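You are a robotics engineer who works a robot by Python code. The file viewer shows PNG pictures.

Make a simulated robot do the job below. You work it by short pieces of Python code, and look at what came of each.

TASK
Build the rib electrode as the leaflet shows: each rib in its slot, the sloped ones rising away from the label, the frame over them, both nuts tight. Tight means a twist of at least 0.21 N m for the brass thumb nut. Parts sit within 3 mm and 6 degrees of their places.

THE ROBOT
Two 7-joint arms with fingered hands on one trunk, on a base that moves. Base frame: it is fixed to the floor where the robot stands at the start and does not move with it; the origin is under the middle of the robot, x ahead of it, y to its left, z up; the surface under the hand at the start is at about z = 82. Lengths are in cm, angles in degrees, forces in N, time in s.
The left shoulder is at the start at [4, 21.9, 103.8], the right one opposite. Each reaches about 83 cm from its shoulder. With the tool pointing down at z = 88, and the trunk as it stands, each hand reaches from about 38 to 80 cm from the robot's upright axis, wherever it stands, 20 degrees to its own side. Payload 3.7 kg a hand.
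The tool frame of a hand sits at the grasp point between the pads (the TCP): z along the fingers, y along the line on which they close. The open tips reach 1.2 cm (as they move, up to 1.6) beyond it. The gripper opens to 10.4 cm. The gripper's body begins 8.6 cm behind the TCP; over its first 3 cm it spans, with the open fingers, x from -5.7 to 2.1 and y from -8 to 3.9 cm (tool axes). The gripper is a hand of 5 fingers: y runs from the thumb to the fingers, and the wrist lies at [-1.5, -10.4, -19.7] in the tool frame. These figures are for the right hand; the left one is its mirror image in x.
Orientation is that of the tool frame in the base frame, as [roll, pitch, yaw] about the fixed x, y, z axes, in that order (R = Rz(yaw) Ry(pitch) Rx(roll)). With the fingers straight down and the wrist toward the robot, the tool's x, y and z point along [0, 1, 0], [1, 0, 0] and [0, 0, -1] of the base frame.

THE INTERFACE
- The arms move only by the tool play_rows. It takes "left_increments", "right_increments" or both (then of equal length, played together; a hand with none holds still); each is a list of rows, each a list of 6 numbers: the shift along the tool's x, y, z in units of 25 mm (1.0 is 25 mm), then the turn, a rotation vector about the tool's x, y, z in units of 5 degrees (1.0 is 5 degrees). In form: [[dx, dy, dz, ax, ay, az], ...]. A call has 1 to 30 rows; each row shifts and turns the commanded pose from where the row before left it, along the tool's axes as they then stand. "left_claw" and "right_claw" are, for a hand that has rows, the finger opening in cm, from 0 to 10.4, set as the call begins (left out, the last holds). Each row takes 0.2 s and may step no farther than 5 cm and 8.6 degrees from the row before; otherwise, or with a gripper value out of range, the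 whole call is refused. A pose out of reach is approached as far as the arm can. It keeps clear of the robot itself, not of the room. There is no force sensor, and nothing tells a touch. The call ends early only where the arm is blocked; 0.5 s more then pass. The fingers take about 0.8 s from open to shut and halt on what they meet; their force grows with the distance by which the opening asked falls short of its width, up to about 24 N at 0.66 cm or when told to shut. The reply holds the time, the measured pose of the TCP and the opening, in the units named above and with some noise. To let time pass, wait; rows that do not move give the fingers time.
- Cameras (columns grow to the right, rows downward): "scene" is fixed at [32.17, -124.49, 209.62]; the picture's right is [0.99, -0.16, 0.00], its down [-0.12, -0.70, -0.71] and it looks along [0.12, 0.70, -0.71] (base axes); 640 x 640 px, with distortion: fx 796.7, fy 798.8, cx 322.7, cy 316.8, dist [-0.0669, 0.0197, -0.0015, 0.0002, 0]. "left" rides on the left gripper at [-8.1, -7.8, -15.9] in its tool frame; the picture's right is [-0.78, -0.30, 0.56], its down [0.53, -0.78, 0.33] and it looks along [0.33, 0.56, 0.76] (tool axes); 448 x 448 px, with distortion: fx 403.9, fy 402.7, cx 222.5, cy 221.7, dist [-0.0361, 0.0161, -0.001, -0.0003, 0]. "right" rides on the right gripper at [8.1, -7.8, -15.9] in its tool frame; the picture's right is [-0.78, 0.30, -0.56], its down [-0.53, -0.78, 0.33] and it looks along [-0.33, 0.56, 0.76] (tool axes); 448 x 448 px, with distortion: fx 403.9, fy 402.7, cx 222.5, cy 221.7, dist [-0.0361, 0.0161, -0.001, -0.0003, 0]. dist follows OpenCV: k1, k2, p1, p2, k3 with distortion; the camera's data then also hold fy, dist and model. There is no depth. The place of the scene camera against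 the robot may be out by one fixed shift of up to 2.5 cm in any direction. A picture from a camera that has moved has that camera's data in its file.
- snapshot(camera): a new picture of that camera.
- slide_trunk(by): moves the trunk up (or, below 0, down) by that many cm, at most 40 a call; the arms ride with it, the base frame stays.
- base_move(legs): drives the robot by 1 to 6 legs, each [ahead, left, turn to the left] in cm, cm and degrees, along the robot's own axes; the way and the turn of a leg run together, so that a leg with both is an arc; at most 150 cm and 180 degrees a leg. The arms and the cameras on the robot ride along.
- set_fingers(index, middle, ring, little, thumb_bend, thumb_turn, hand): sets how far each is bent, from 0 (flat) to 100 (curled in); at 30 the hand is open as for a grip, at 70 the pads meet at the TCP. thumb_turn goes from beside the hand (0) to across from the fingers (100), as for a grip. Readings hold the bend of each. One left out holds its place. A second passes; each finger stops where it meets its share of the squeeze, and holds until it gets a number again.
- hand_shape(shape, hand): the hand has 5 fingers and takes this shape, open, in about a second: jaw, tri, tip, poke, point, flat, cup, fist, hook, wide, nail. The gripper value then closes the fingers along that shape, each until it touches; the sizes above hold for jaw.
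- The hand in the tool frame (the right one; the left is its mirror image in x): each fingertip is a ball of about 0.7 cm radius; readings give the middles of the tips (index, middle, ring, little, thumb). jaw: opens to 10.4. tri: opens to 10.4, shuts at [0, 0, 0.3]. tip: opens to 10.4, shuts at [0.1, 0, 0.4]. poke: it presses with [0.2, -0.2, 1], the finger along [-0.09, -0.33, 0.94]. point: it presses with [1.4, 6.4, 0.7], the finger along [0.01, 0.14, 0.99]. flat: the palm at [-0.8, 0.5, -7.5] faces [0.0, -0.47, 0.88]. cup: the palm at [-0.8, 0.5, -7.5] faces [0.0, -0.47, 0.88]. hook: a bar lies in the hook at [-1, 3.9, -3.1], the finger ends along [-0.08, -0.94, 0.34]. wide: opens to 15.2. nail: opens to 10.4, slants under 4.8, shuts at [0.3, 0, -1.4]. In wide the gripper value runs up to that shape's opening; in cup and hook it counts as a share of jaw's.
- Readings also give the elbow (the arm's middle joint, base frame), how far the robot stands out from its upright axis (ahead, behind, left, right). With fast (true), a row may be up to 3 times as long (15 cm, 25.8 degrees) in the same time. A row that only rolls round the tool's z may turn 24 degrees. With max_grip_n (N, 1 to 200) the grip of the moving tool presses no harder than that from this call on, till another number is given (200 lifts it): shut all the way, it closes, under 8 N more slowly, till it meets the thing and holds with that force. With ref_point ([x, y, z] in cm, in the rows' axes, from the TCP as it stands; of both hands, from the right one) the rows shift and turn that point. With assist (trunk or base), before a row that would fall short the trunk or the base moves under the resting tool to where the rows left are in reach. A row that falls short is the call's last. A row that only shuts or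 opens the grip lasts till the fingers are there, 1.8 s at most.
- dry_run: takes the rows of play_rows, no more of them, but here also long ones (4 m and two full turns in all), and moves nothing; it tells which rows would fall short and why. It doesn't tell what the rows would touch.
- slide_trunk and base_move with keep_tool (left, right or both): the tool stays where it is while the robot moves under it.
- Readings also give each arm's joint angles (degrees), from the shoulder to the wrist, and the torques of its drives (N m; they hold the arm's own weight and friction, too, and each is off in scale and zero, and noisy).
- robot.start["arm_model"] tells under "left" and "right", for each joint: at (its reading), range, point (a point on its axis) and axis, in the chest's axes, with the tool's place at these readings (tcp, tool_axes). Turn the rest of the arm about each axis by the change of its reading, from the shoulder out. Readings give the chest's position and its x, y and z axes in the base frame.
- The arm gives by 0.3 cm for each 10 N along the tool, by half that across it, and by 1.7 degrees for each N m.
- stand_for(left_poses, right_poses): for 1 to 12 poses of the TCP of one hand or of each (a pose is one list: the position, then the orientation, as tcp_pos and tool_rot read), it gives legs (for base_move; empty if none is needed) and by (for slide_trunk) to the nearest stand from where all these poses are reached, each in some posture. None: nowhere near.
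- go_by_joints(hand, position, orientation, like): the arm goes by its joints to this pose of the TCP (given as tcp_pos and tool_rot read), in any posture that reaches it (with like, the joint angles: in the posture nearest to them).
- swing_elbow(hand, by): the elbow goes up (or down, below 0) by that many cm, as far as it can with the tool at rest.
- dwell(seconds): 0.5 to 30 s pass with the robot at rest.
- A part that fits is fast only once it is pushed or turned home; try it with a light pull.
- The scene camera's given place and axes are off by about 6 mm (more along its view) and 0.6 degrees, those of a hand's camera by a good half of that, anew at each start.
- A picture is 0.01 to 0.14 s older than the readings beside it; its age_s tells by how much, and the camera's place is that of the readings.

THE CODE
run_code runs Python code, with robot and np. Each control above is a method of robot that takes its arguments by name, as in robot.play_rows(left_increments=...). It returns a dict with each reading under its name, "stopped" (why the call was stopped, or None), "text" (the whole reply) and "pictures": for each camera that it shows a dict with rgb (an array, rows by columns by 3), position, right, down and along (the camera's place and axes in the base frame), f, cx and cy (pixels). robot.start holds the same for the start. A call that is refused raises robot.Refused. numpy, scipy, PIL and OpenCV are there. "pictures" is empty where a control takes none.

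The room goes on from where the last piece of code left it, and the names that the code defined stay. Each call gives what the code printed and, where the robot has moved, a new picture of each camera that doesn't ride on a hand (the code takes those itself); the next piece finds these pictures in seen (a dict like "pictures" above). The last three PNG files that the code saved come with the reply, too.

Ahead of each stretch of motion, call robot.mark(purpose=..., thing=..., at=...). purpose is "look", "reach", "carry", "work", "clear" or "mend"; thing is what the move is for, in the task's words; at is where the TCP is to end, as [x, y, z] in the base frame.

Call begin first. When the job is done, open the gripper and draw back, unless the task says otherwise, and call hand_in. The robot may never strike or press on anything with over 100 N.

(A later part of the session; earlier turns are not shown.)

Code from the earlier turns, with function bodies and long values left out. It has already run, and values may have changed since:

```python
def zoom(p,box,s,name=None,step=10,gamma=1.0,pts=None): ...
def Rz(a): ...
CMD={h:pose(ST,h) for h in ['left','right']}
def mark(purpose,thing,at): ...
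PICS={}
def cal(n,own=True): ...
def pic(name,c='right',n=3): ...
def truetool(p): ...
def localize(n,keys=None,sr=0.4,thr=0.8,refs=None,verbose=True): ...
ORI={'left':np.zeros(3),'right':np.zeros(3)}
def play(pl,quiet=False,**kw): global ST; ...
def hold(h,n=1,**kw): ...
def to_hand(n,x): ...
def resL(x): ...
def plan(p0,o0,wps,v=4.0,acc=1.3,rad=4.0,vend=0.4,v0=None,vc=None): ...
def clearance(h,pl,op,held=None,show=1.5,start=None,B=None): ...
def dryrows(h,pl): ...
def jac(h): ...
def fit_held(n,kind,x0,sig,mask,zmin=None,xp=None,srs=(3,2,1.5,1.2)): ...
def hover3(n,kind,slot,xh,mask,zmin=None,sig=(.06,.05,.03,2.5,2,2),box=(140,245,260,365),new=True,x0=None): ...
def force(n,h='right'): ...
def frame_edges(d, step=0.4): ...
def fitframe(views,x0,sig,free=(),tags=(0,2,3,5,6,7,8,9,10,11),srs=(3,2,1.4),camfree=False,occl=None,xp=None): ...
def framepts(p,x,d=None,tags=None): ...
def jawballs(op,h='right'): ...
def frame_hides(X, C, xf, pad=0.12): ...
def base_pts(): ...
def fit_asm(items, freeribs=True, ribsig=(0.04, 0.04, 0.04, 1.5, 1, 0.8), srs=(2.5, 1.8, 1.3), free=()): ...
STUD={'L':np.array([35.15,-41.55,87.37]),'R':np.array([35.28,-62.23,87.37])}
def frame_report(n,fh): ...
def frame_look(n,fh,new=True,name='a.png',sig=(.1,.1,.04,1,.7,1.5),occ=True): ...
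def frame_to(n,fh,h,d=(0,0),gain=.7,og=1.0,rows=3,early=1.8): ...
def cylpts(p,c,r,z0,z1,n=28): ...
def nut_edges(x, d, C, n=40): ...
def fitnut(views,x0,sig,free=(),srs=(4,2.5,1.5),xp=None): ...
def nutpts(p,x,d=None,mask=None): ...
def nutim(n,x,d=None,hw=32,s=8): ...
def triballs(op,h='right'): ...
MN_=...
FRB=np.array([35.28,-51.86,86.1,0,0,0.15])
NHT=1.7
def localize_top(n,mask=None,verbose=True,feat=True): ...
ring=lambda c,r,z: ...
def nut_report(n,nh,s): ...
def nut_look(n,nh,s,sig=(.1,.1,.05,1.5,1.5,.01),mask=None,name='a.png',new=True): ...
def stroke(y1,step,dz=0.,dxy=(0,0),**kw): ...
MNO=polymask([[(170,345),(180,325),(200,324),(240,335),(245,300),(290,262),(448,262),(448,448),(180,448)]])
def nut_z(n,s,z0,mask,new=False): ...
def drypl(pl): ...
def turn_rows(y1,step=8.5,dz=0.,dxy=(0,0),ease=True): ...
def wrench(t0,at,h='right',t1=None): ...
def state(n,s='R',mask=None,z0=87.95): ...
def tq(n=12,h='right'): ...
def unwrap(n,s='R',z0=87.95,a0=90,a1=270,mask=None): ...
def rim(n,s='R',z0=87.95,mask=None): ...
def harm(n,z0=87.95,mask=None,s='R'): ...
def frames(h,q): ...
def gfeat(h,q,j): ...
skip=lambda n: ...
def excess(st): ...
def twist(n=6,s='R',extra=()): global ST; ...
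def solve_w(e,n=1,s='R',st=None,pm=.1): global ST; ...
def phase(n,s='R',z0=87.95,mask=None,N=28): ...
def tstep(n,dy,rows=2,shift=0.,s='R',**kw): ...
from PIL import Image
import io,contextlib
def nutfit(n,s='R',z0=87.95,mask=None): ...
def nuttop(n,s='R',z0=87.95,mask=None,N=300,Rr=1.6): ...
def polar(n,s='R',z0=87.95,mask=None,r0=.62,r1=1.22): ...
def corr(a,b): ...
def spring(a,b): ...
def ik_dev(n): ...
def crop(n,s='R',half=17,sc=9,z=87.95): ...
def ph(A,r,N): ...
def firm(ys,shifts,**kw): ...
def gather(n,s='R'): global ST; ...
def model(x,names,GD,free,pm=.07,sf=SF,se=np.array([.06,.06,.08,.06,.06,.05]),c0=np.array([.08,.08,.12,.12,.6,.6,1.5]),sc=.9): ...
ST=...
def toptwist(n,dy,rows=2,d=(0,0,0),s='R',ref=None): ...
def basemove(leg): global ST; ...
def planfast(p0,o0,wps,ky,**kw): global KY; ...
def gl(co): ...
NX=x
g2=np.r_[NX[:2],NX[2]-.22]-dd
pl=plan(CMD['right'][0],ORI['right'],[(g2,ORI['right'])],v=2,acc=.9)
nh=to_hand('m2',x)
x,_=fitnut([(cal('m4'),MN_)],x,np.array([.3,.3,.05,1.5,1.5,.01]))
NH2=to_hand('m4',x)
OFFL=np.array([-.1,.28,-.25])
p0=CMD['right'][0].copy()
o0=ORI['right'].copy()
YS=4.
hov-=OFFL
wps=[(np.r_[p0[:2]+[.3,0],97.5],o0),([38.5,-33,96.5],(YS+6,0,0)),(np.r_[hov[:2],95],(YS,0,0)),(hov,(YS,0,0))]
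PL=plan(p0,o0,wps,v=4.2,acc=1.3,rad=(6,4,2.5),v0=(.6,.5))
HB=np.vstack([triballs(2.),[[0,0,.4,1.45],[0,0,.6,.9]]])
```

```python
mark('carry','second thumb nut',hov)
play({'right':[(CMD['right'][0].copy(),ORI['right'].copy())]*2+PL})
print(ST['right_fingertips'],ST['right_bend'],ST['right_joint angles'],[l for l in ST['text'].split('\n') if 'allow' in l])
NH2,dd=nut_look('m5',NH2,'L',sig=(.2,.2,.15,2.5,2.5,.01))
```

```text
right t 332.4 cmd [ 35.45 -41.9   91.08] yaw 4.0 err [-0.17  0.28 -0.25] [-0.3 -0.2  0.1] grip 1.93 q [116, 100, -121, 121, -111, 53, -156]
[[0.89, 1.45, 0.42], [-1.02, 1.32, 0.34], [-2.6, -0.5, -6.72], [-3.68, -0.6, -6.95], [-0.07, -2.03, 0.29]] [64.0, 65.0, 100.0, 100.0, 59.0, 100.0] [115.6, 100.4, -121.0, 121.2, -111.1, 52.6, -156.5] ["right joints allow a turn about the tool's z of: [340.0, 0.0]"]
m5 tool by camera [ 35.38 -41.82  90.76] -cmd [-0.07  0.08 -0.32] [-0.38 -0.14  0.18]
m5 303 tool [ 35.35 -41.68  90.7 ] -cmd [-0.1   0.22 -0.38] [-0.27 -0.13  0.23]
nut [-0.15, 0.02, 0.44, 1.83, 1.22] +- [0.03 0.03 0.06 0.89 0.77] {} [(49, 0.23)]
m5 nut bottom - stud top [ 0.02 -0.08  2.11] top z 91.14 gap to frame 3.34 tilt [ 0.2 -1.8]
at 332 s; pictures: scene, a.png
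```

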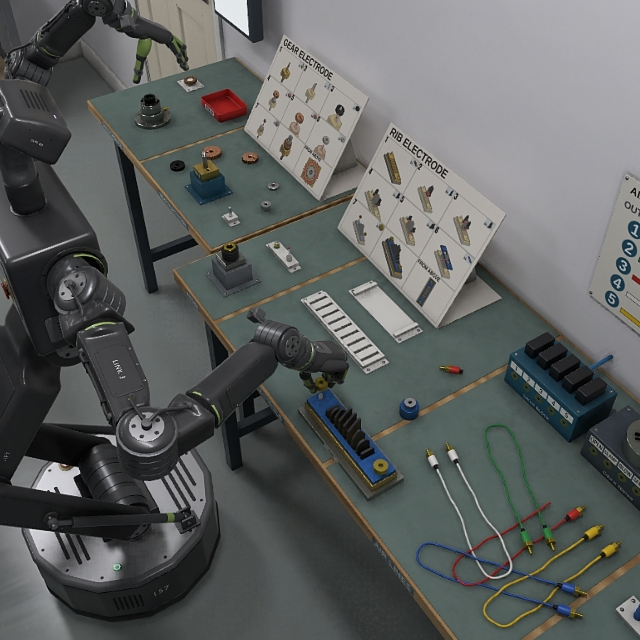

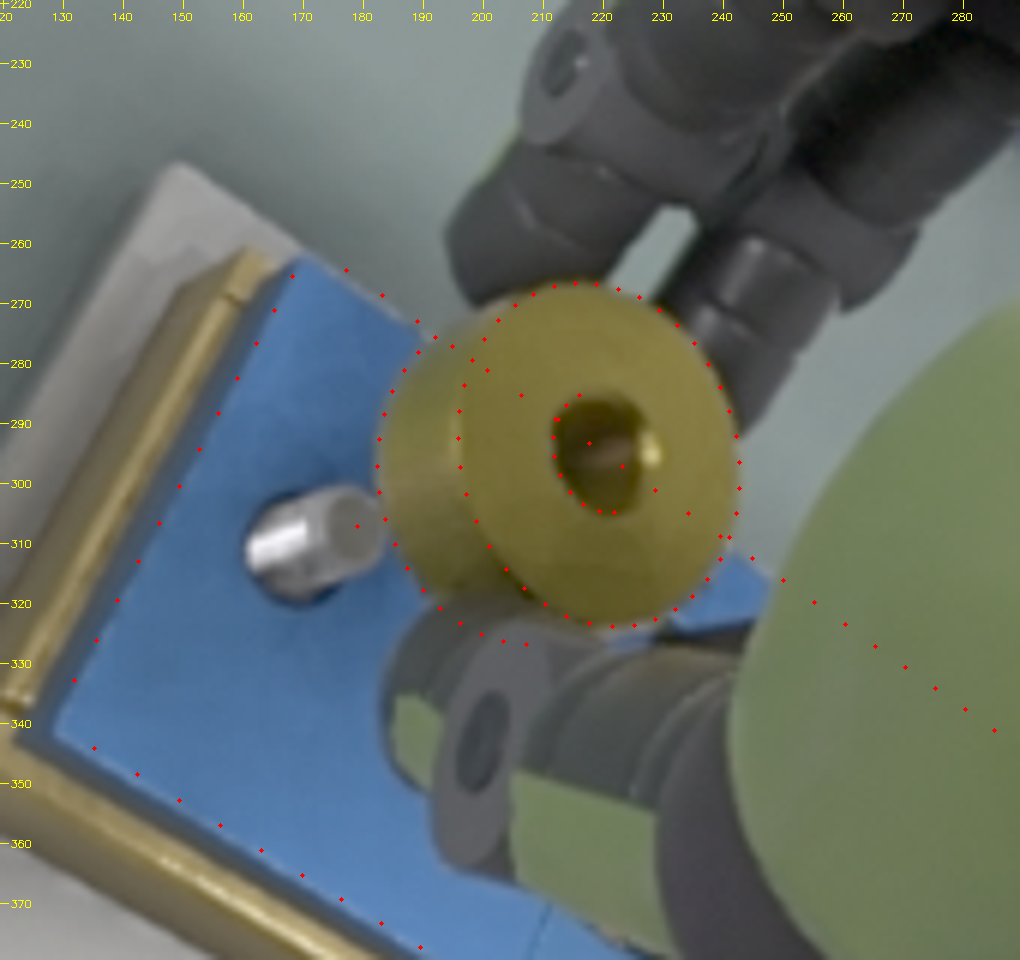

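```python
st0=(np.r_[STUD['L'][:2],87.55],np.array([4.,0,0]))
for op in (2.,3.6): clearance('right',[(st0[0],np.array([y,0,0.])) for y in np.arange(0,-331,-10)],op,show=1.2,start=st0,B=triballs(op))
q=CMD['right'][0]-[dd[0],dd[1],dd[2]-.3]
mark('carry','second thumb nut',q-[0,0,1])
play({'right':plan(CMD['right'][0],ORI['right'],[(q,ORI['right'])],v=1.2,acc=.7)})
NH2,dd=nut_look('m6',NH2,'L')
```

```text
34 rows; hand/clamp 0.45 (row -1.2, part [0.8, 1.8, 0.4]); hand/studL 0.58 (row 32.5, part [0.0, -1.8, 0.3]); hand/slot1 1.05 (row 11.8, part [0.8, 2.6, -1.2])
34 rows; hand/clamp 0.45 (row -1.2, part [0.8, 2.6, 0.4]); hand/slot2 1.16 (row 8.7, part [-0.8, 3.6, -2.1]); hand/slot1 0.40 (row 8.4, part [-0.8, 3.1, -0.7])
right t 333.4 cmd [ 35.44 -41.82  89.27] yaw 4.0 err [-0.18  0.21 -0.34] [ 0.1 -0.3  0.1] grip 1.93 q [111, 100, -122, 120, -114, 48, -155]
m6 tool by camera [ 35.25 -41.78  88.92] -cmd [-0.19  0.03 -0.35] [-0.02 -0.24  0.24]
m6 222 tool [ 35.23 -41.61  88.81] -cmd [-0.21  0.21 -0.46] [ 0.1  -0.21  0.25]
nut [-0.17, 0.04, 0.46, 2.04, 1.03] +- [0.02 0.02 0.04 0.78 0.71] {} [(50, 0.19)]
m6 nut bottom - stud top [-0.11  0.01  0.24] top z 89.27 gap to frame 1.47 tilt [-0.1 -2.3]
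at 333 s; pictures: scene, a.png
```

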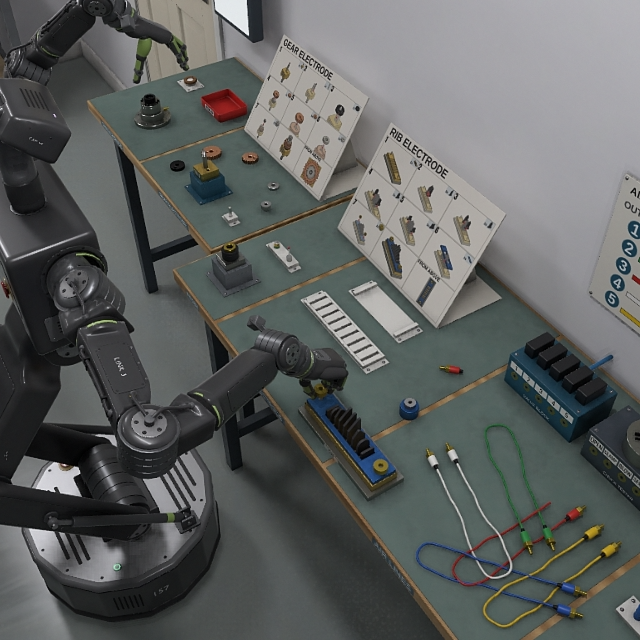

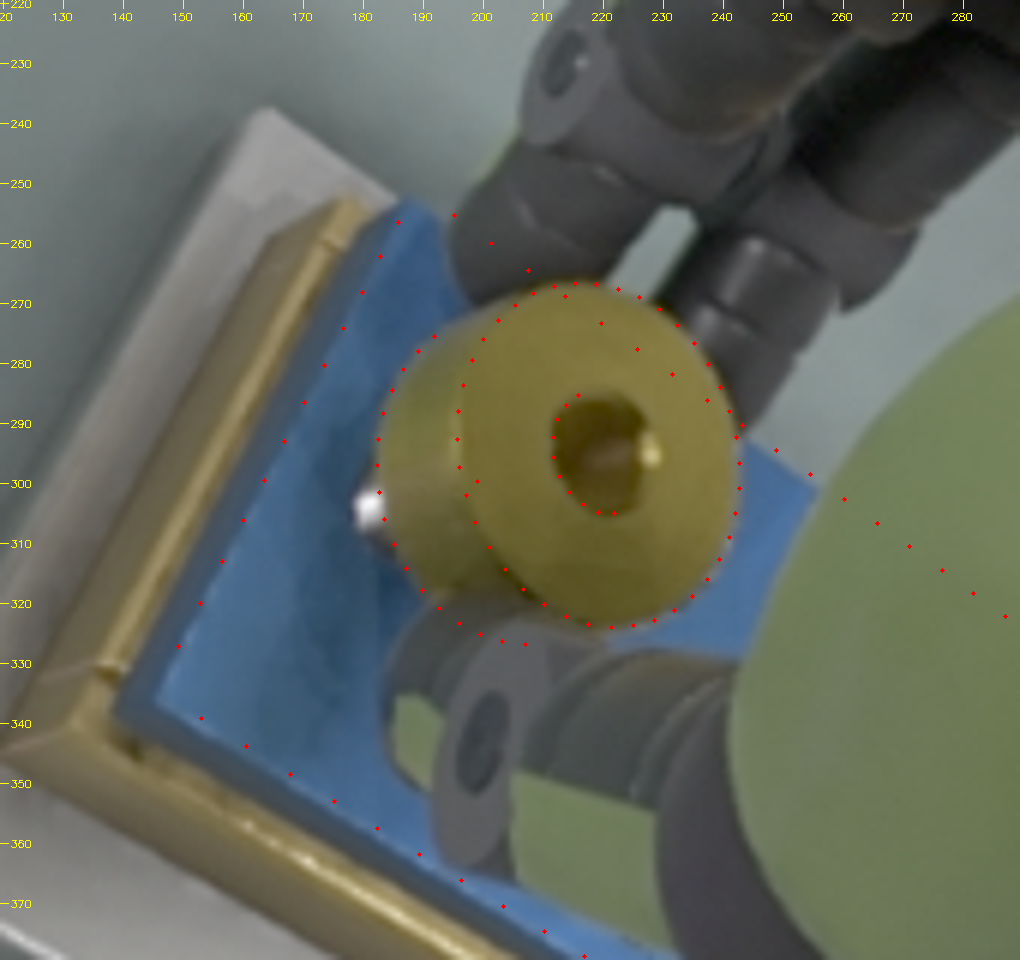

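```python
p0=CMD['right'][0].copy(); o0=ORI['right'].copy(); q=np.r_[p0[:2]+[.09,0],88.22]
play({'right':[(np.r_[q[:2],p0[2]-.12],o0),(np.r_[q[:2],p0[2]-.5],o0),(np.r_[q[:2],p0[2]-.85],o0),(q,o0)]})
NH2,dd=nut_look('m7',NH2,'L'); w=solve_w(excess(ST),s='L'); print(ST['right_fingertips'])
```

```text
right t 334.5 cmd [ 35.53 -41.82  88.22] yaw 4.0 err [-0.16  0.18 -0.11] [ 0.1 -0.6 -0. ] grip 1.89 q [110, 99, -123, 120, -115, 46, -154]
m7 tool by camera [ 35.44 -41.69  88.  ] -cmd [-0.08  0.13 -0.22] [ 0.16 -0.32  0.18]
m7 210 tool [ 35.39 -41.61  87.99] -cmd [-0.14  0.21 -0.23] [ 0.15 -0.36  0.19]
nut [-0.23, 0.16, 0.49, 0.43, 0.14] +- [0.02 0.02 0.04 0.79 0.76] {} [(51, 0.21)]
m7 nut bottom - stud top [-0.02  0.08 -0.56] top z 88.47 gap to frame 0.67 tilt [-0.4 -0.6]
hand exerts [ 0.7  0.3 -2.3] N [-0.05  0.01 -0.11] Nm; twist 0.11 +- 0.09 resid [-1.3 -1.1  0.8  0.9 -0.6  0.3  0.3]
[[0.84, 1.5, 0.42], [-0.78, 1.29, 0.4], [-2.6, -0.5, -6.72], [-3.68, -0.6, -6.95], [-0.07, -2.03, 0.29]]
at 335 s; pictures: scene, a.png
```

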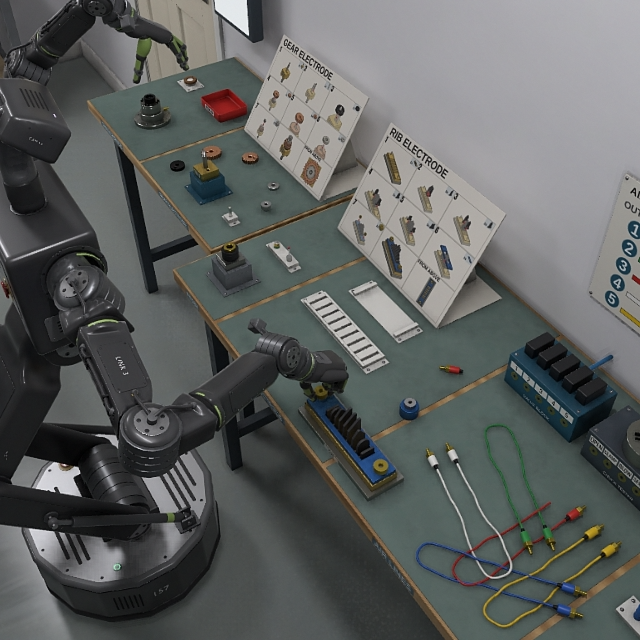

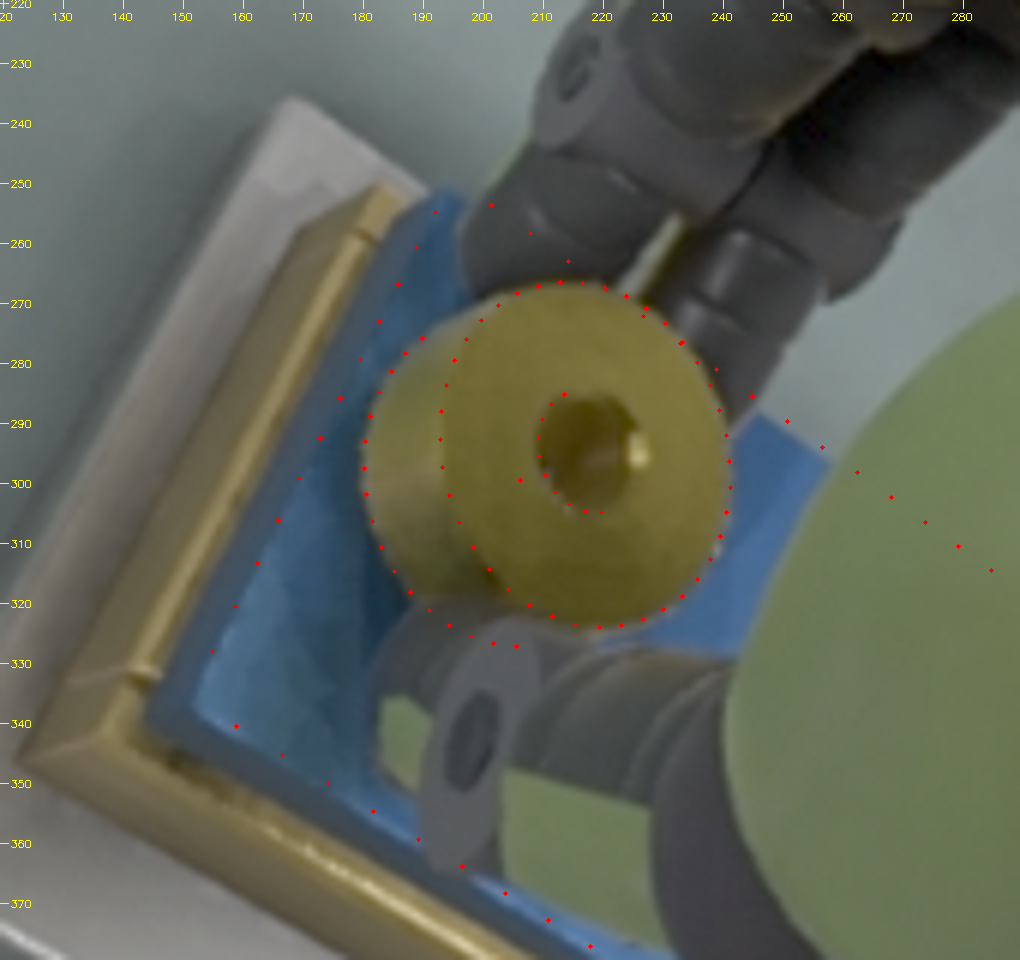

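```python
STUD['L']=np.array([35.16,-41.47,87.33])
mark('work','left thumb nut',CMD['right'][0]-[0,0,.2])
NC=np.array([-.19,.1,0]); p0=CMD['right'][0].copy()
pl=turn_rows(-322,14,dz=-.16); pl=[(p-[0,0,.06*min(1,(i+1)/2)],o) for i,(p,o) in enumerate(pl)]
t0=ST['time']; play({'right':pl},fast=True); print(ST['time']-t0,ST['right_fingertips'],[l for l in ST['text'].split('\n') if 'allow' in l])
state('m8','L',z0=88.35); nut_z('m8','L',88.35,MN_); solve_w(excess(ST),s='L'); phase('m8','L',88.35,MN_,27)
zoom(cal('m8'),(120,220,290,380),6,'a.png',gamma=.6)
```

```text
right t 339.9 cmd [ 35.54 -41.69  88.  ] yaw -322.0 err [-0.1   0.16 -0.15] [ 0.2 -0.2  0. ] grip 1.91 q [88, 94, -102, 106, -72, 44, 143]
5.399999999999977 [[0.96, 1.5, 0.47], [-0.94, 1.35, 0.32], [-2.6, -0.5, -6.72], [-3.68, -0.6, -6.95], [0.07, -2.12, 0.3]] ["right joints allow a turn about the tool's z of: [10.0, -330.0]"]
m8 tool by camera [ 35.41 -41.63  87.81] -cmd [-0.13  0.06 -0.19] [ 0.14 -0.22  0.04]
m8 95 tool [ 35.43 -41.53  87.79] -cmd [-0.11  0.16 -0.21] [ 0.19 -0.19  0.07]
m8 tips [[0.96, 1.5, 0.47], [-0.94, 1.35, 0.32], [0.07, -2.12, 0.3]] tq [3.23, 0.31, 4.77, 1.27, 0.32, -0.18, 0.09]
   nut in tool [ 0.21 -0.18 -0.56]
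nut [35.16, -41.48, 88.31, -0.08, -0.09] +- [0.01 0.01 0.02 0.29 0.28] {} [(56, 0.22)]
m8 top z 88.31 gap 0.51
hand exerts [-1.1  1.3 -3.9] N [-0.01 -0.03 -0.06] Nm; twist 0.06 +- 0.09 resid [-1.3  0.8  0.7  0.9 -0.2 -0.3  0. ]
m8 70 amp 0.0074 angle 0.1 of 13.3
at 340 s; pictures: scene, a.png
```

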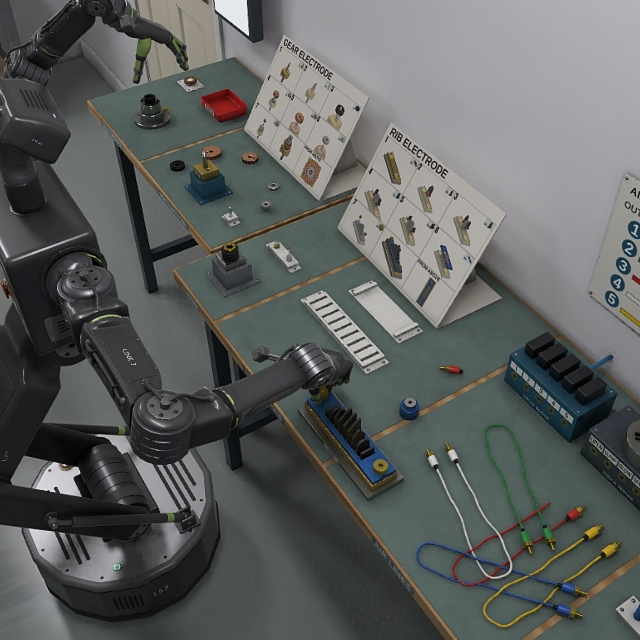

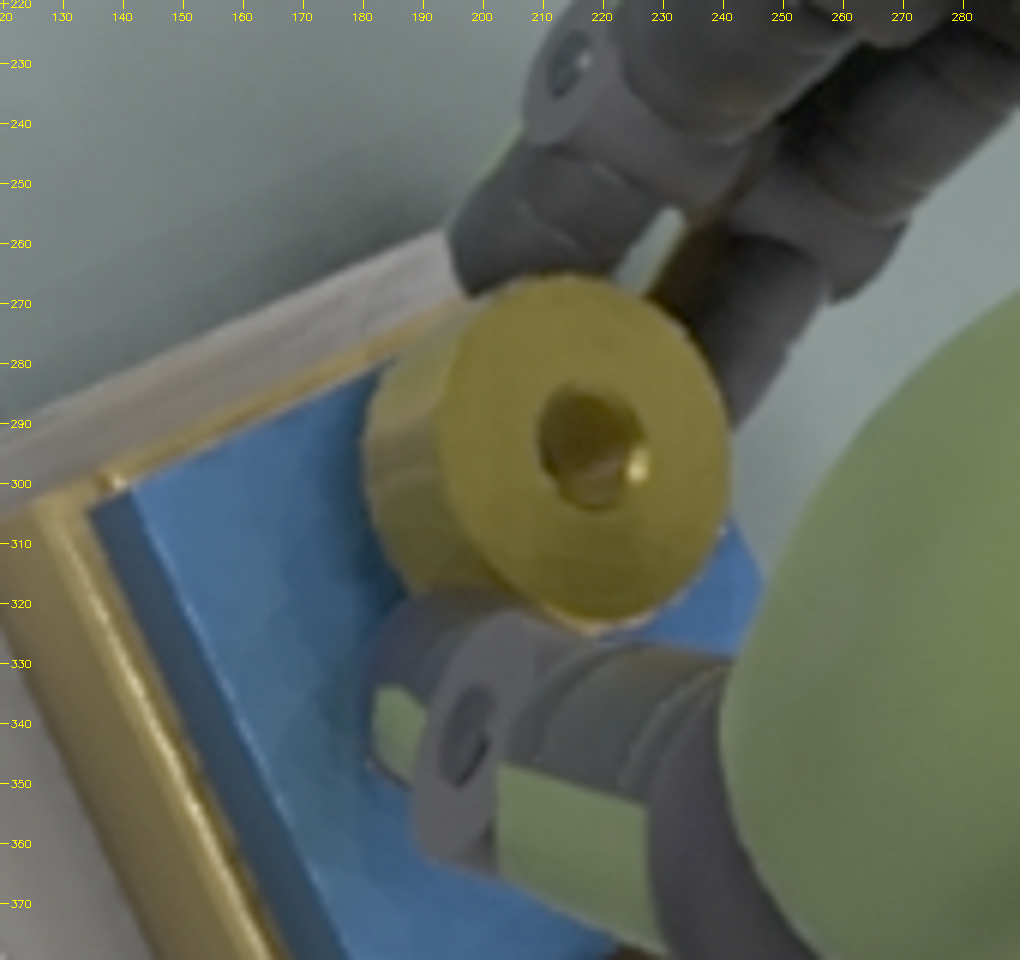

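```python
AX=np.array([35.30,-41.68]); NC2=np.array([-.04,.0,0])
def back(y1,z,op=3.4,step=23,ax=None,nc=None):
    global NC
    nc=NC2 if nc is None else nc; ax=AX if ax is None else ax
    p0,o0=CMD['right'][0].copy(),ORI['right'].copy(); y0=o0[0]; D=y1-y0; n=int(np.ceil(abs(D)/step+1.6)); w=np.ones(n)
    if n>3: w[0]=.5; w[-2]=.65; w[-1]=.25
    s=np.cumsum(w)/w.sum(); e0=p0-(np.r_[ax,z]-Rz(y0)@nc); pl=[(p0,o0)]
    for t in s: y=y0+D*t; pl.append((np.r_[ax,z]-Rz(y)@nc+e0*max(0,1-t*abs(D)/min(abs(D),90)),np.array([y,0,0.])))
    t0=ST['time']; play({'right':pl},fast=True,quiet=True,right_claw=op); NC=nc.copy(); print('back to',y1,len(pl),'rows %.1f s'%(ST['time']-t0),'grip',ST['right_grip_width'])
def report2(n,z0,mask=MN_):
    state(n,'L',z0=z0); z=nut_z(n,'L',z0,mask); phase(n,'L',z,mask,27); return z
mark('work','left thumb nut',np.r_[AX,88.1])
back(4,88.42); z=report2('m9',88.33,MNO)
stroke(-322,15,dz=-.12,right_claw=0,max_grip_n=12); z=report2('m10',88.22); solve_w(excess(ST),s='L')
if z<88.29 and abs(ST['right_fingertips'][4][0])<.3:
    back(4,88.31); stroke(-322,15,dz=-.12,right_claw=0,max_grip_n=12); z=report2('m11',88.11); solve_w(excess(ST),s='L')
L=[crop(n,'R',z=zz) for n,zz in [('s8',88.24),('s10',88.13),('s12',88.04),('t3',87.92)]]; L2=[crop(n,'L',z=zz) for n,zz in [('m8',88.33),('m9',88.33),('m10',88.22),('m11',88.11)] if n in PICS]
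Image.fromarray(np.vstack([np.hstack(L),np.hstack(L2+[L[0]*0]*(4-len(L2)))])).save('a.png')
```

```text
back to 4 17 rows 4.8 s grip 3.53
m9 tool by camera [ 35.13 -41.66  88.01] -cmd [-0.21  0.02 -0.41] [ 0.26 -0.2   0.11]
m9 193 tool [ 35.1  -41.61  87.93] -cmd [-0.24  0.07 -0.49] [ 0.3  -0.19  0.1 ]
m9 tips [[0.81, 2.44, 0.35], [-0.76, 2.5, 0.41], [-0.01, -2.59, 0.24]] tq [4.94, -3.31, 6.26, 1.46, -0.22, -0.66, 0.04]
   nut in tool [ 0.14  0.07 -0.39]
nut [35.15, -41.48, 88.31, -0.04, -0.02] +- [0.01 0.01 0.02 0.28 0.28] {} [(63, 0.22)]
m9 top z 88.31 gap 0.51
m9 145 amp 0.0062 angle 0.9 of 13.3
yaw -322 25 rows 5.8 s grip 1.98 q [89, 95, -103, 106, -72, 45, 143]
m10 tool by camera [ 35.16 -41.81  87.86] -cmd [-0.17 -0.16 -0.44] [-0.15 -0.11  0.24]
m10 109 tool [ 35.19 -41.67  87.85] -cmd [-0.14 -0.02 -0.45] [-0.1  -0.09  0.33]
m10 tips [[0.88, 1.79, 0.45], [-0.9, 1.67, 0.49], [0.11, -1.81, 0.34]] tq [4.09, -0.34, 5.44, 1.44, 0.58, 0.07, 0.15]
   nut in tool [ 0.18  0.1  -0.37]
nut [35.16, -41.48, 88.2, 0.03, -0.11] +- [0.01 0.01 0.02 0.28 0.27] {} [(63, 0.24)]
m10 top z 88.20 gap 0.40
m10 79 amp 0.0081 angle 13.0 of 13.3
hand exerts [-3.   1.4 -0.5] N [-0.02  0.02 -0.02] Nm; twist 0.02 +- 0.09 resid [-0.6 -0.5  0.7  0.1 -0.3  0.2  0.2]
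back to 4 17 rows 4.6 s grip 3.45
yaw -322 25 rows 6.1 s grip 2.09 q [87, 95, -101, 106, -72, 44, 143]
m11 tool by camera [ 35.1  -41.86  87.64] -cmd [-0.23 -0.21 -0.55] [ 0.04 -0.14  0.15]
m11 108 tool [ 35.14 -41.69  87.62] -cmd [-0.19 -0.03 -0.57] [ 0.1  -0.13  0.21]
m11 tips [[0.89, 1.8, 0.46], [-1.05, 1.63, 0.28], [0.12, -1.74, 0.21]] tq [4.26, 0.34, 5.08, 2.11, 0.69, 0.09, 0.08]
   nut in tool [ 0.16  0.15 -0.49]
nut [35.15, -41.48, 88.07, 0.01, -0.08] +- [0.01 0.01 0.02 0.29 0.27] {} [(62, 0.28)]
m11 top z 88.07 gap 0.27
m11 77 amp 0.0070 angle 9.3 of 13.3
hand exerts [-3.2  2.2 -0.6] N [-0.01 -0.02  0.07] Nm; twist -0.07 +- 0.09 resid [ 0.1  0.7 -0.2  0.8 -0.2 -0.2  0. ]
at 361 s; pictures: scene, a.png
```

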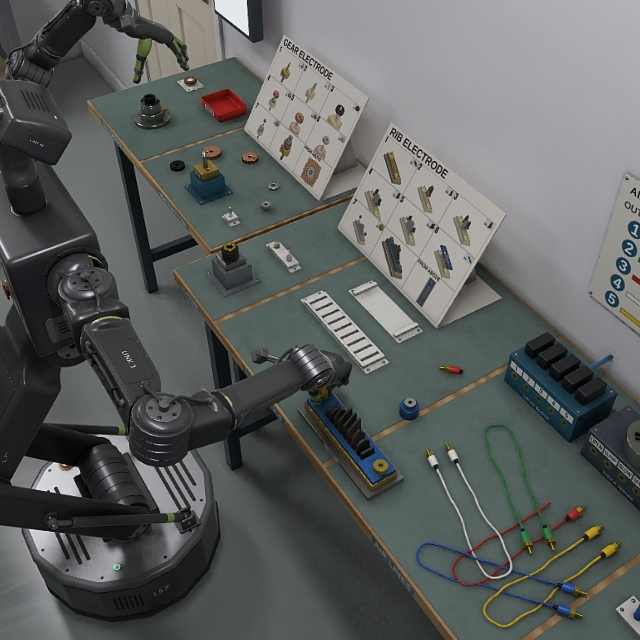

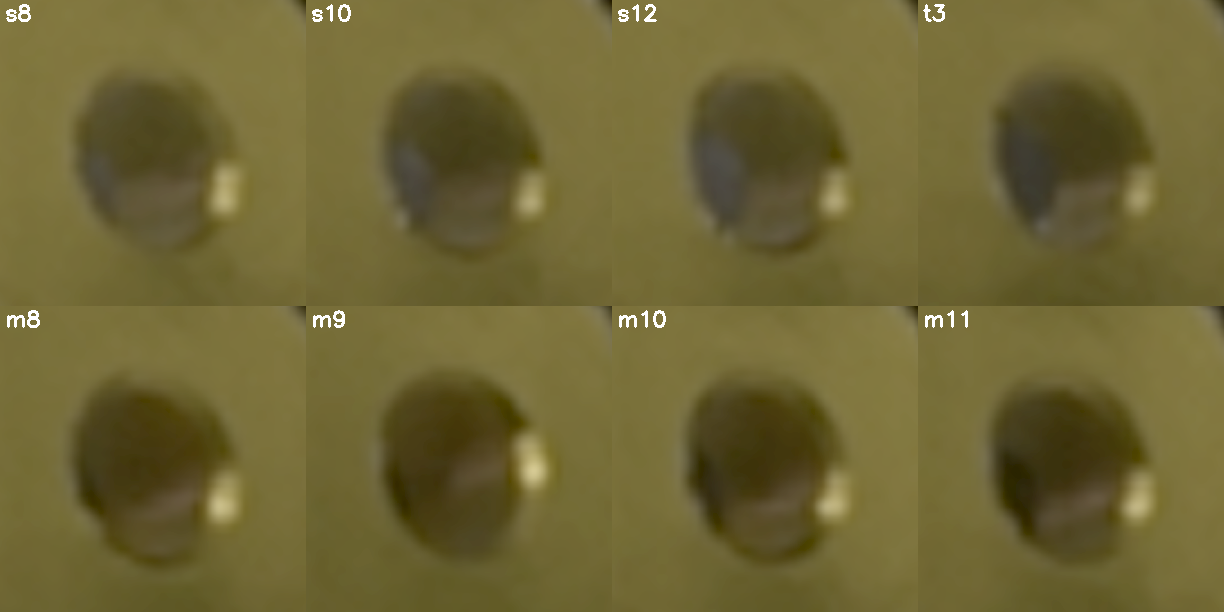

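```python
back(4,88.24); stroke(-322,15,dz=-.11,right_claw=0,max_grip_n=12); z=report2('m12',87.98); solve_w(excess(ST),s='L')
L=[crop(n,'R',z=zz) for n,zz in [('s8',88.24),('s10',88.13),('s12',88.04),('t3',87.92)]]; L2=[crop(n,'L',z=zz) for n,zz in [('m10',88.2),('m11',88.09),('m12',87.98)] if n in PICS]
Image.fromarray(np.vstack([np.hstack(L),np.hstack(L2+[L[0]*0]*(4-len(L2)))])).save('a.png')
zoom(cal('m12'),(120,220,290,380),6,'b.png',gamma=.6)
```

```text
back to 4 17 rows 4.4 s grip 3.44
yaw -322 25 rows 6.1 s grip 1.95 q [86, 95, -100, 106, -71, 44, 142]
m12 tool by camera [ 35.08 -41.8   87.61] -cmd [-0.25 -0.15 -0.52] [ 0.19 -0.1   0.35]
m12 99 tool [ 35.17 -41.61  87.63] -cmd [-0.16  0.04 -0.5 ] [ 0.27 -0.14  0.41]
m12 tips [[0.84, 1.66, 0.49], [-0.81, 1.59, 0.4], [-0.01, -1.9, 0.31]] tq [4.78, 1.15, 6.0, 1.28, 0.47, -0.5, 0.05]
   nut in tool [ 0.12  0.08 -0.35]
nut [35.15, -41.48, 87.95, 0.06, -0.18] +- [0.01 0.01 0.02 0.29 0.27] {} [(60, 0.29)]
m12 top z 87.95 gap 0.15
m12 76 amp 0.0080 angle 12.2 of 13.3
hand exerts [-0.9  0.9 -0.1] N [-0.   -0.04  0.  ] Nm; twist -0.00 +- 0.09 resid [-0.7  1.2  0.   1.  -0.  -0.4 -0.1]
at 372 s; pictures: scene, a.png, b.png
```

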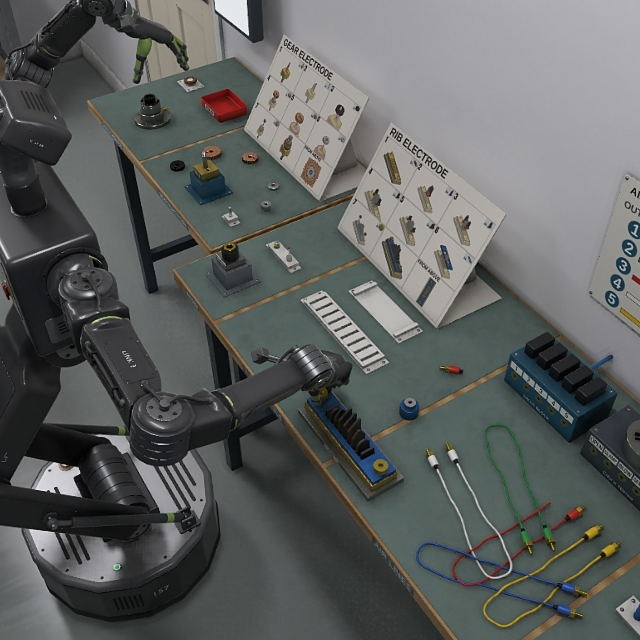

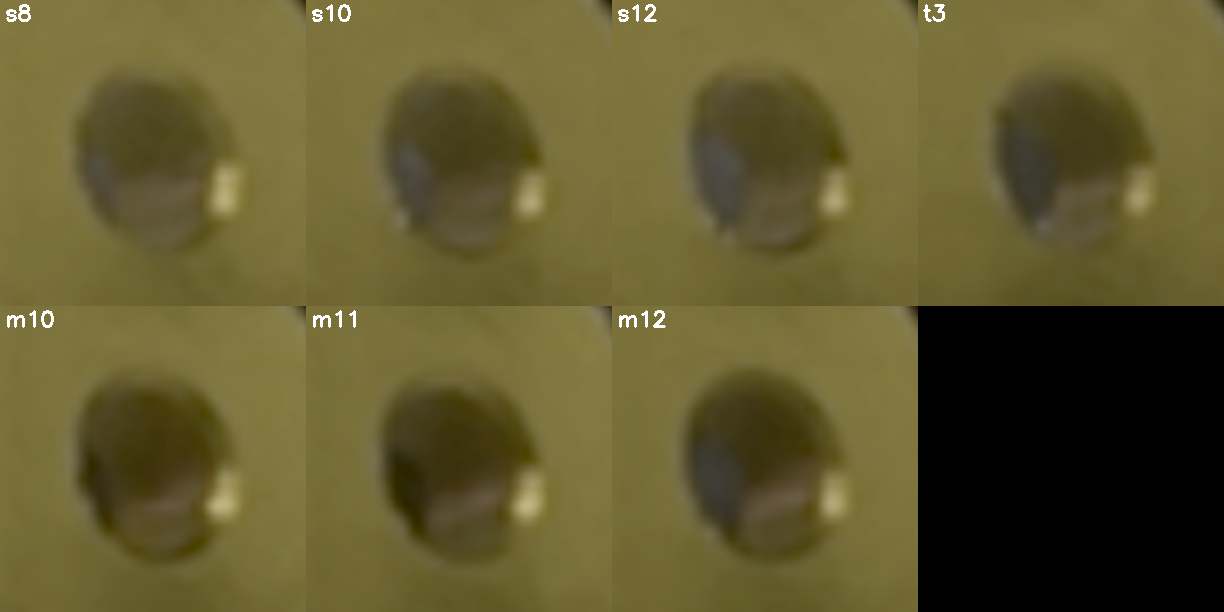

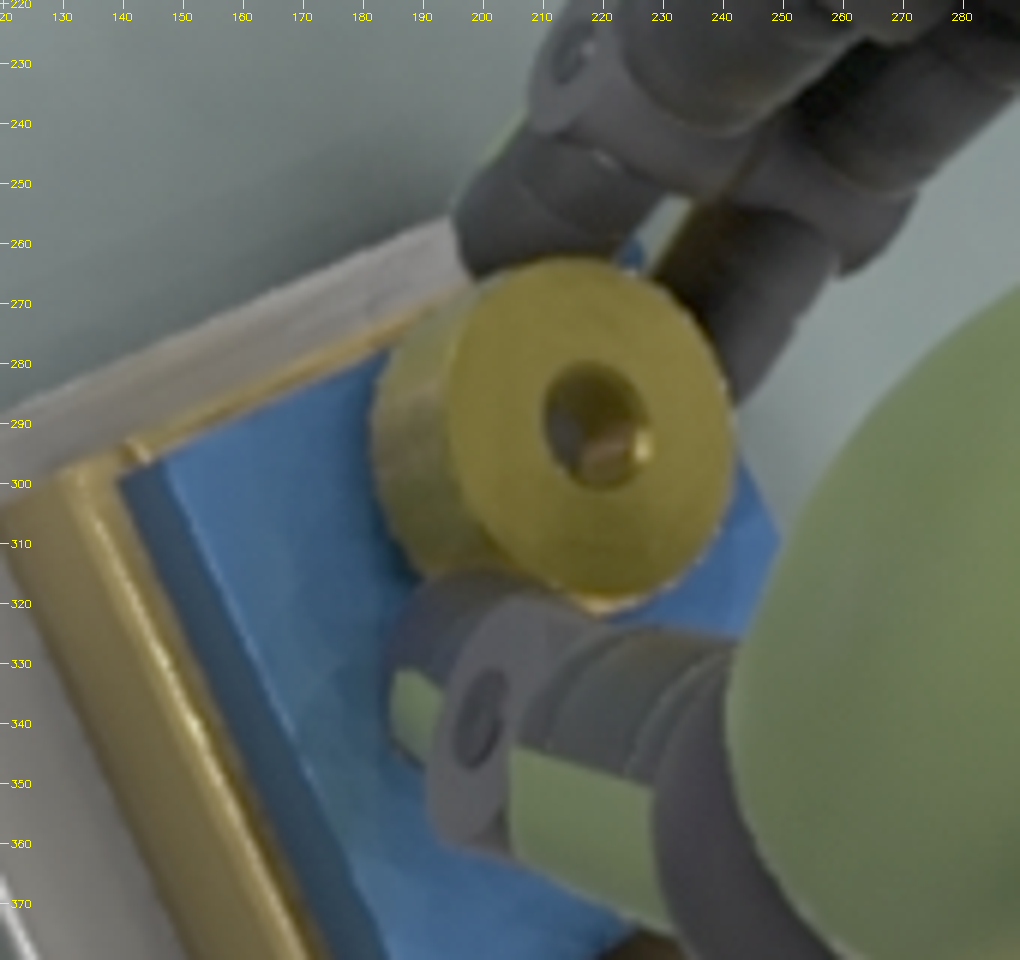

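```python
back(-70,88.13)
stroke(-170,15,dz=-.03,right_claw=0,max_grip_n=12)
def brief(n):
    pic(n); t,R=localize_top(n,verbose=False); xc=((np.r_[STUD['L'][:2],87.9]-t)@R); tp=np.array(ST['right_fingertips'])[[0,1,4]]
    print(n,'t',ST['time'],'yaw',ORI['right'][0].round(1),'nut in tool',xc.round(2),'tips',tp.tolist(),'true-cmd',(t-CMD['right'][0]).round(2)); phase(n,'L',87.9,MN_,27); w=solve_w(excess(ST),s='L',pm=.04); print('   tool F',(w[:3]@CMD['right'][1]).round(1),'ex',excess(ST).round(2)); return xc,tp,w
xc,tp,w=brief('m13')
zoom(cal('m13'),(120,220,290,380),6,'a.png',gamma=.6,pts=np.vstack([framepts(cal('m13'),FRB,tags=(0,1,8,9)),nutpts(cal('m13'),np.r_[STUD['L'][:2],87.92,0,0,0])]))
```

```text
back to -70 14 rows 3.9 s grip 3.65
yaw -170 10 rows 2.9 s grip 1.83 q [93, 59, -111, 83, -77, 108, 13]
m13 tool by camera [ 35.07 -41.68  87.62] -cmd [-0.19  0.01 -0.48] [-0.04  0.11  0.27]
m13 t 378.5 yaw -170.0 nut in tool [-0.08 -0.22 -0.35] tips [[0.9, 1.35, 0.43], [-0.8, 1.52, 0.41], [-0.19, -2.04, 0.26]] true-cmd [-0.3   0.1  -0.55]
m13 89 amp 0.0073 angle 7.2 of 13.3
hand exerts [ 0.2 -3.7 -0.7] N [ 0.01 -0.   -0.14] Nm; twist 0.14 +- 0.07 resid [ 0.2  1.3  0.2 -0.2  0.2 -0.2 -0.3]
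   tool F [3.7 0.5 0.7] ex [-0.15  1.97 -0.62 -1.06 -0.71  0.17  0.24]
at 378 s; pictures: scene, a.png
```

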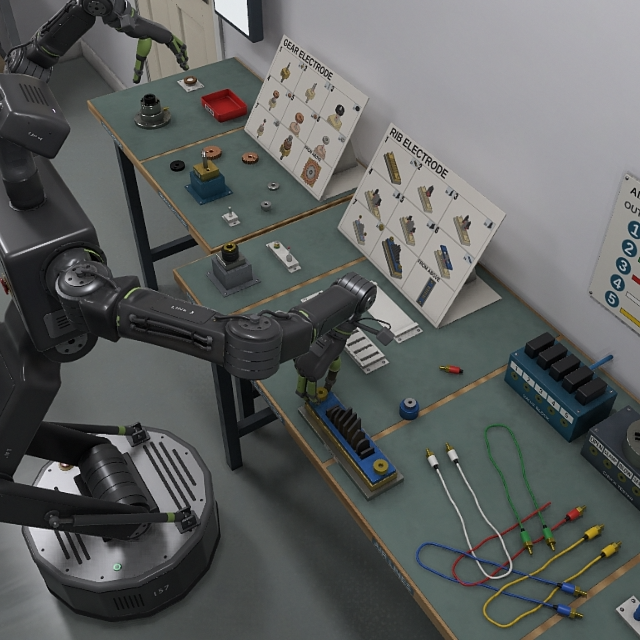

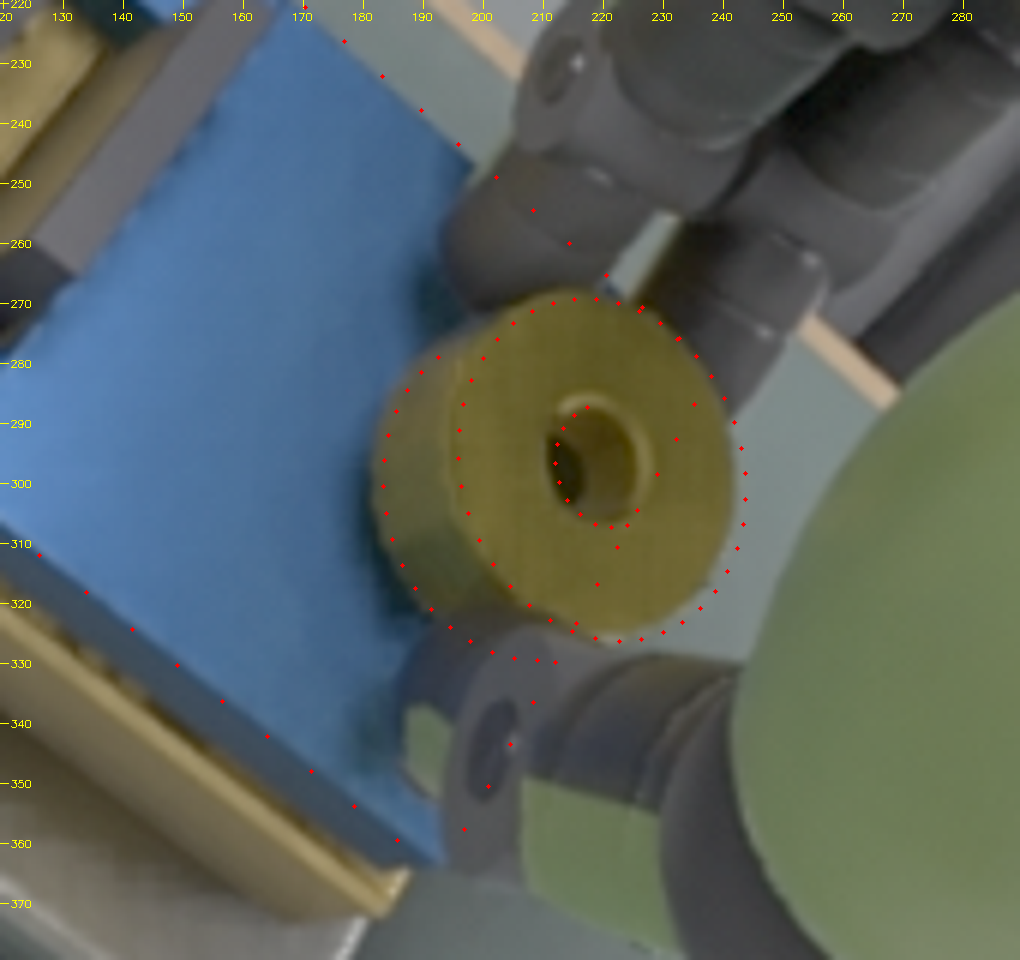

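```python
NHL=np.array([0,0,.35,0,0,0.])
def look2(n,show=True):
    global NHL
    pic(n); t,R=localize_top(n,verbose=False)
    with contextlib.redirect_stdout(io.StringIO()):
        x,_=fitnut([(cal(n),MN_)],[STUD['L'][0],STUD['L'][1],87.9,0,0,0],np.array([.15,.15,.01,.3,.3,.01]),srs=(3,2,1.4))
    xc=(x[:3]-t)@R; tp=np.array(ST['right_fingertips'])[[0,1,4]]; a_,r_=rim(n,'L',87.9,MN_)[1]; c_=ph(a_,r_,27); f=np.degrees(np.angle(c_))%360/27
    with contextlib.redirect_stdout(io.StringIO()): w=solve_w(excess(ST),s='L',pm=.04)
    print(n,'t',ST['time'],'yaw %.1f'%ORI['right'][0],'nut',xc.round(2),'tips',tp.tolist(),'phase %.1f (%.4f)'%(f,abs(c_)),'twist %.2f'%-w[5],'F',(w[:3]@CMD['right'][1]).round(1),'ex',excess(ST).round(2))
    if show: zoom(cal(n),(120,220,290,380),6,'a.png',gamma=.6)
    return xc,tp,f,w
def step(dy,rows,shift=0.,dz=0.,**kw):
    y0=ORI['right'][0]; pl=turn_rows(y0+dy,abs(dy)/rows+1e-6,dz=dz,dxy=(Rz(y0+dy)@[0,shift,0])[:2],ease=False); play({'right':pl},fast=True,quiet=True,**kw)
xc,tp,f0,w=look2('m13b',False)
for i in range(3):
    step(-33.3,3,dz=-.012); xc,tp,f1,w=look2('m14_%d'%i); df=(f0-f1)%13.333; f0=f1
    if not (4<df<9.5) or tp[2,0]<-.32 or xc[0]<-.25: break
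```

```text
m13b tool by camera [ 35.07 -41.68  87.62] -cmd [-0.19  0.01 -0.48] [-0.04  0.11  0.27]
m13b t 378.5 yaw -170.0 nut [ 0.02 -0.2  -0.35] tips [[0.9, 1.35, 0.43], [-0.8, 1.52, 0.41], [-0.19, -2.04, 0.26]] phase 7.4 (0.0079) twist 0.14 F [3.7 0.5 0.7] ex [-0.15  1.97 -0.62 -1.06 -0.71  0.17  0.24]
m14_0 tool by camera [ 34.88 -41.98  87.55] -cmd [-0.38 -0.32 -0.54] [0.09 0.2  0.25]
m14_0 t 379.7 yaw -203.3 nut [-0.38 -0.12 -0.29] tips [[0.95, 1.3, 0.25], [-0.93, 1.46, 0.42], [0.72, -1.73, 0.23]] phase 0.2 (0.0066) twist 0.12 F [-1.6 -3.  -0.1] ex [ 1.79 -0.3   0.3  -0.53  0.03 -0.75 -0.02]
at 380 s; pictures: scene, a.png
```

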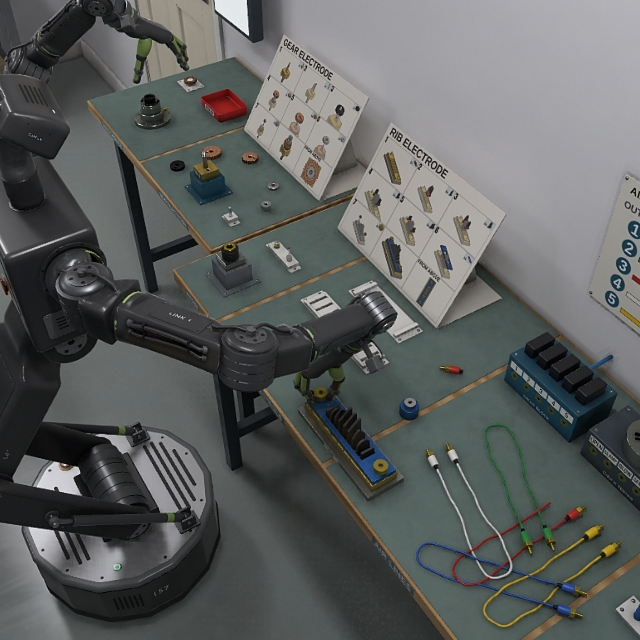

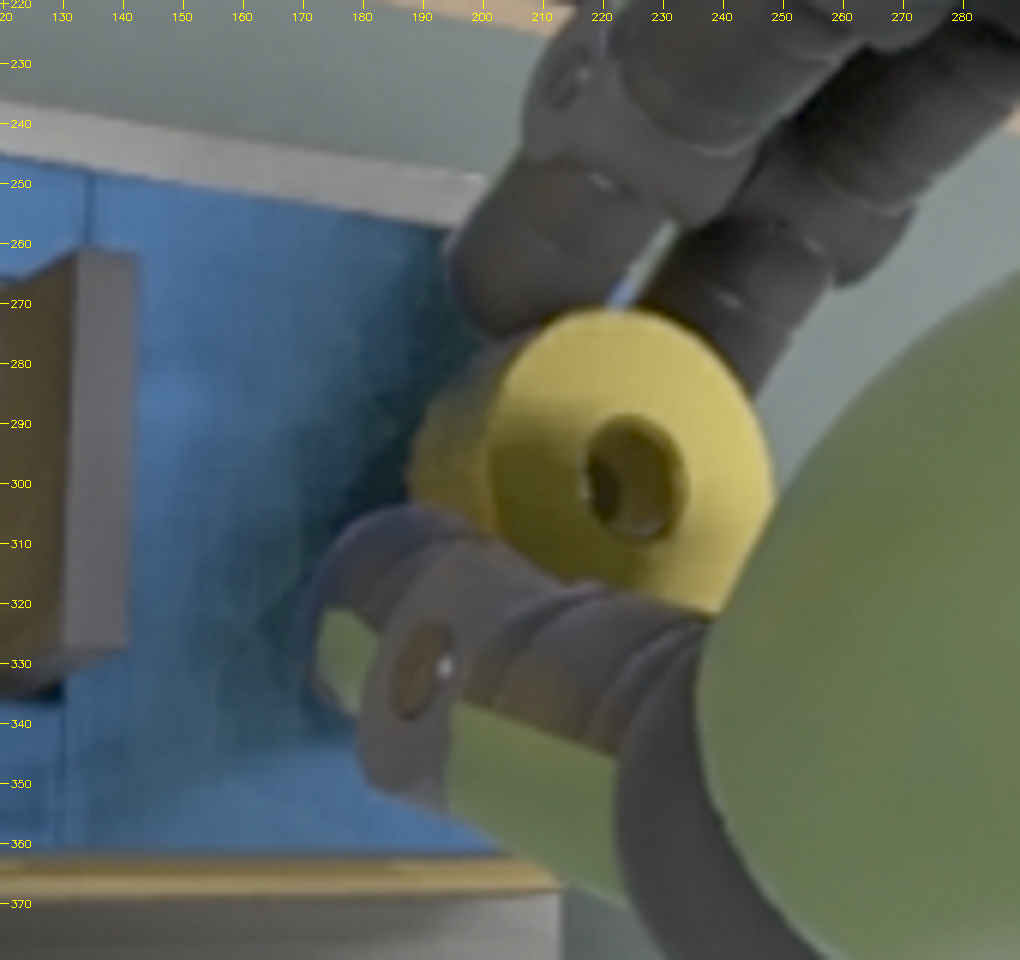

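```python
hold('right',1,right_claw=3.4,quiet=True)
def look3(n,mask):
    global MN_
    M0=MN_; MN_=mask
    try: return look2(n)
    finally: MN_=M0
xc,tp,f,w=look3('m15',MNO); print(ST['right_grip_width'])
```

```text
m15 tool by camera [ 35.18 -41.81  87.61] -cmd [-0.08 -0.14 -0.48] [ 0.09 -0.08  0.45]
m15 t 381.0 yaw -203.3 nut [-0.27  0.01 -0.31] tips [[0.86, 2.36, 0.42], [-0.93, 2.36, 0.31], [0.04, -2.54, 0.32]] phase 12.6 (0.0064) twist -0.10 F [ 0.2  0.3 -0.2] ex [-0.04  0.19 -0.12 -0.17  0.01  0.12 -0.09]
3.47
at 381 s; pictures: scene, a.png
```

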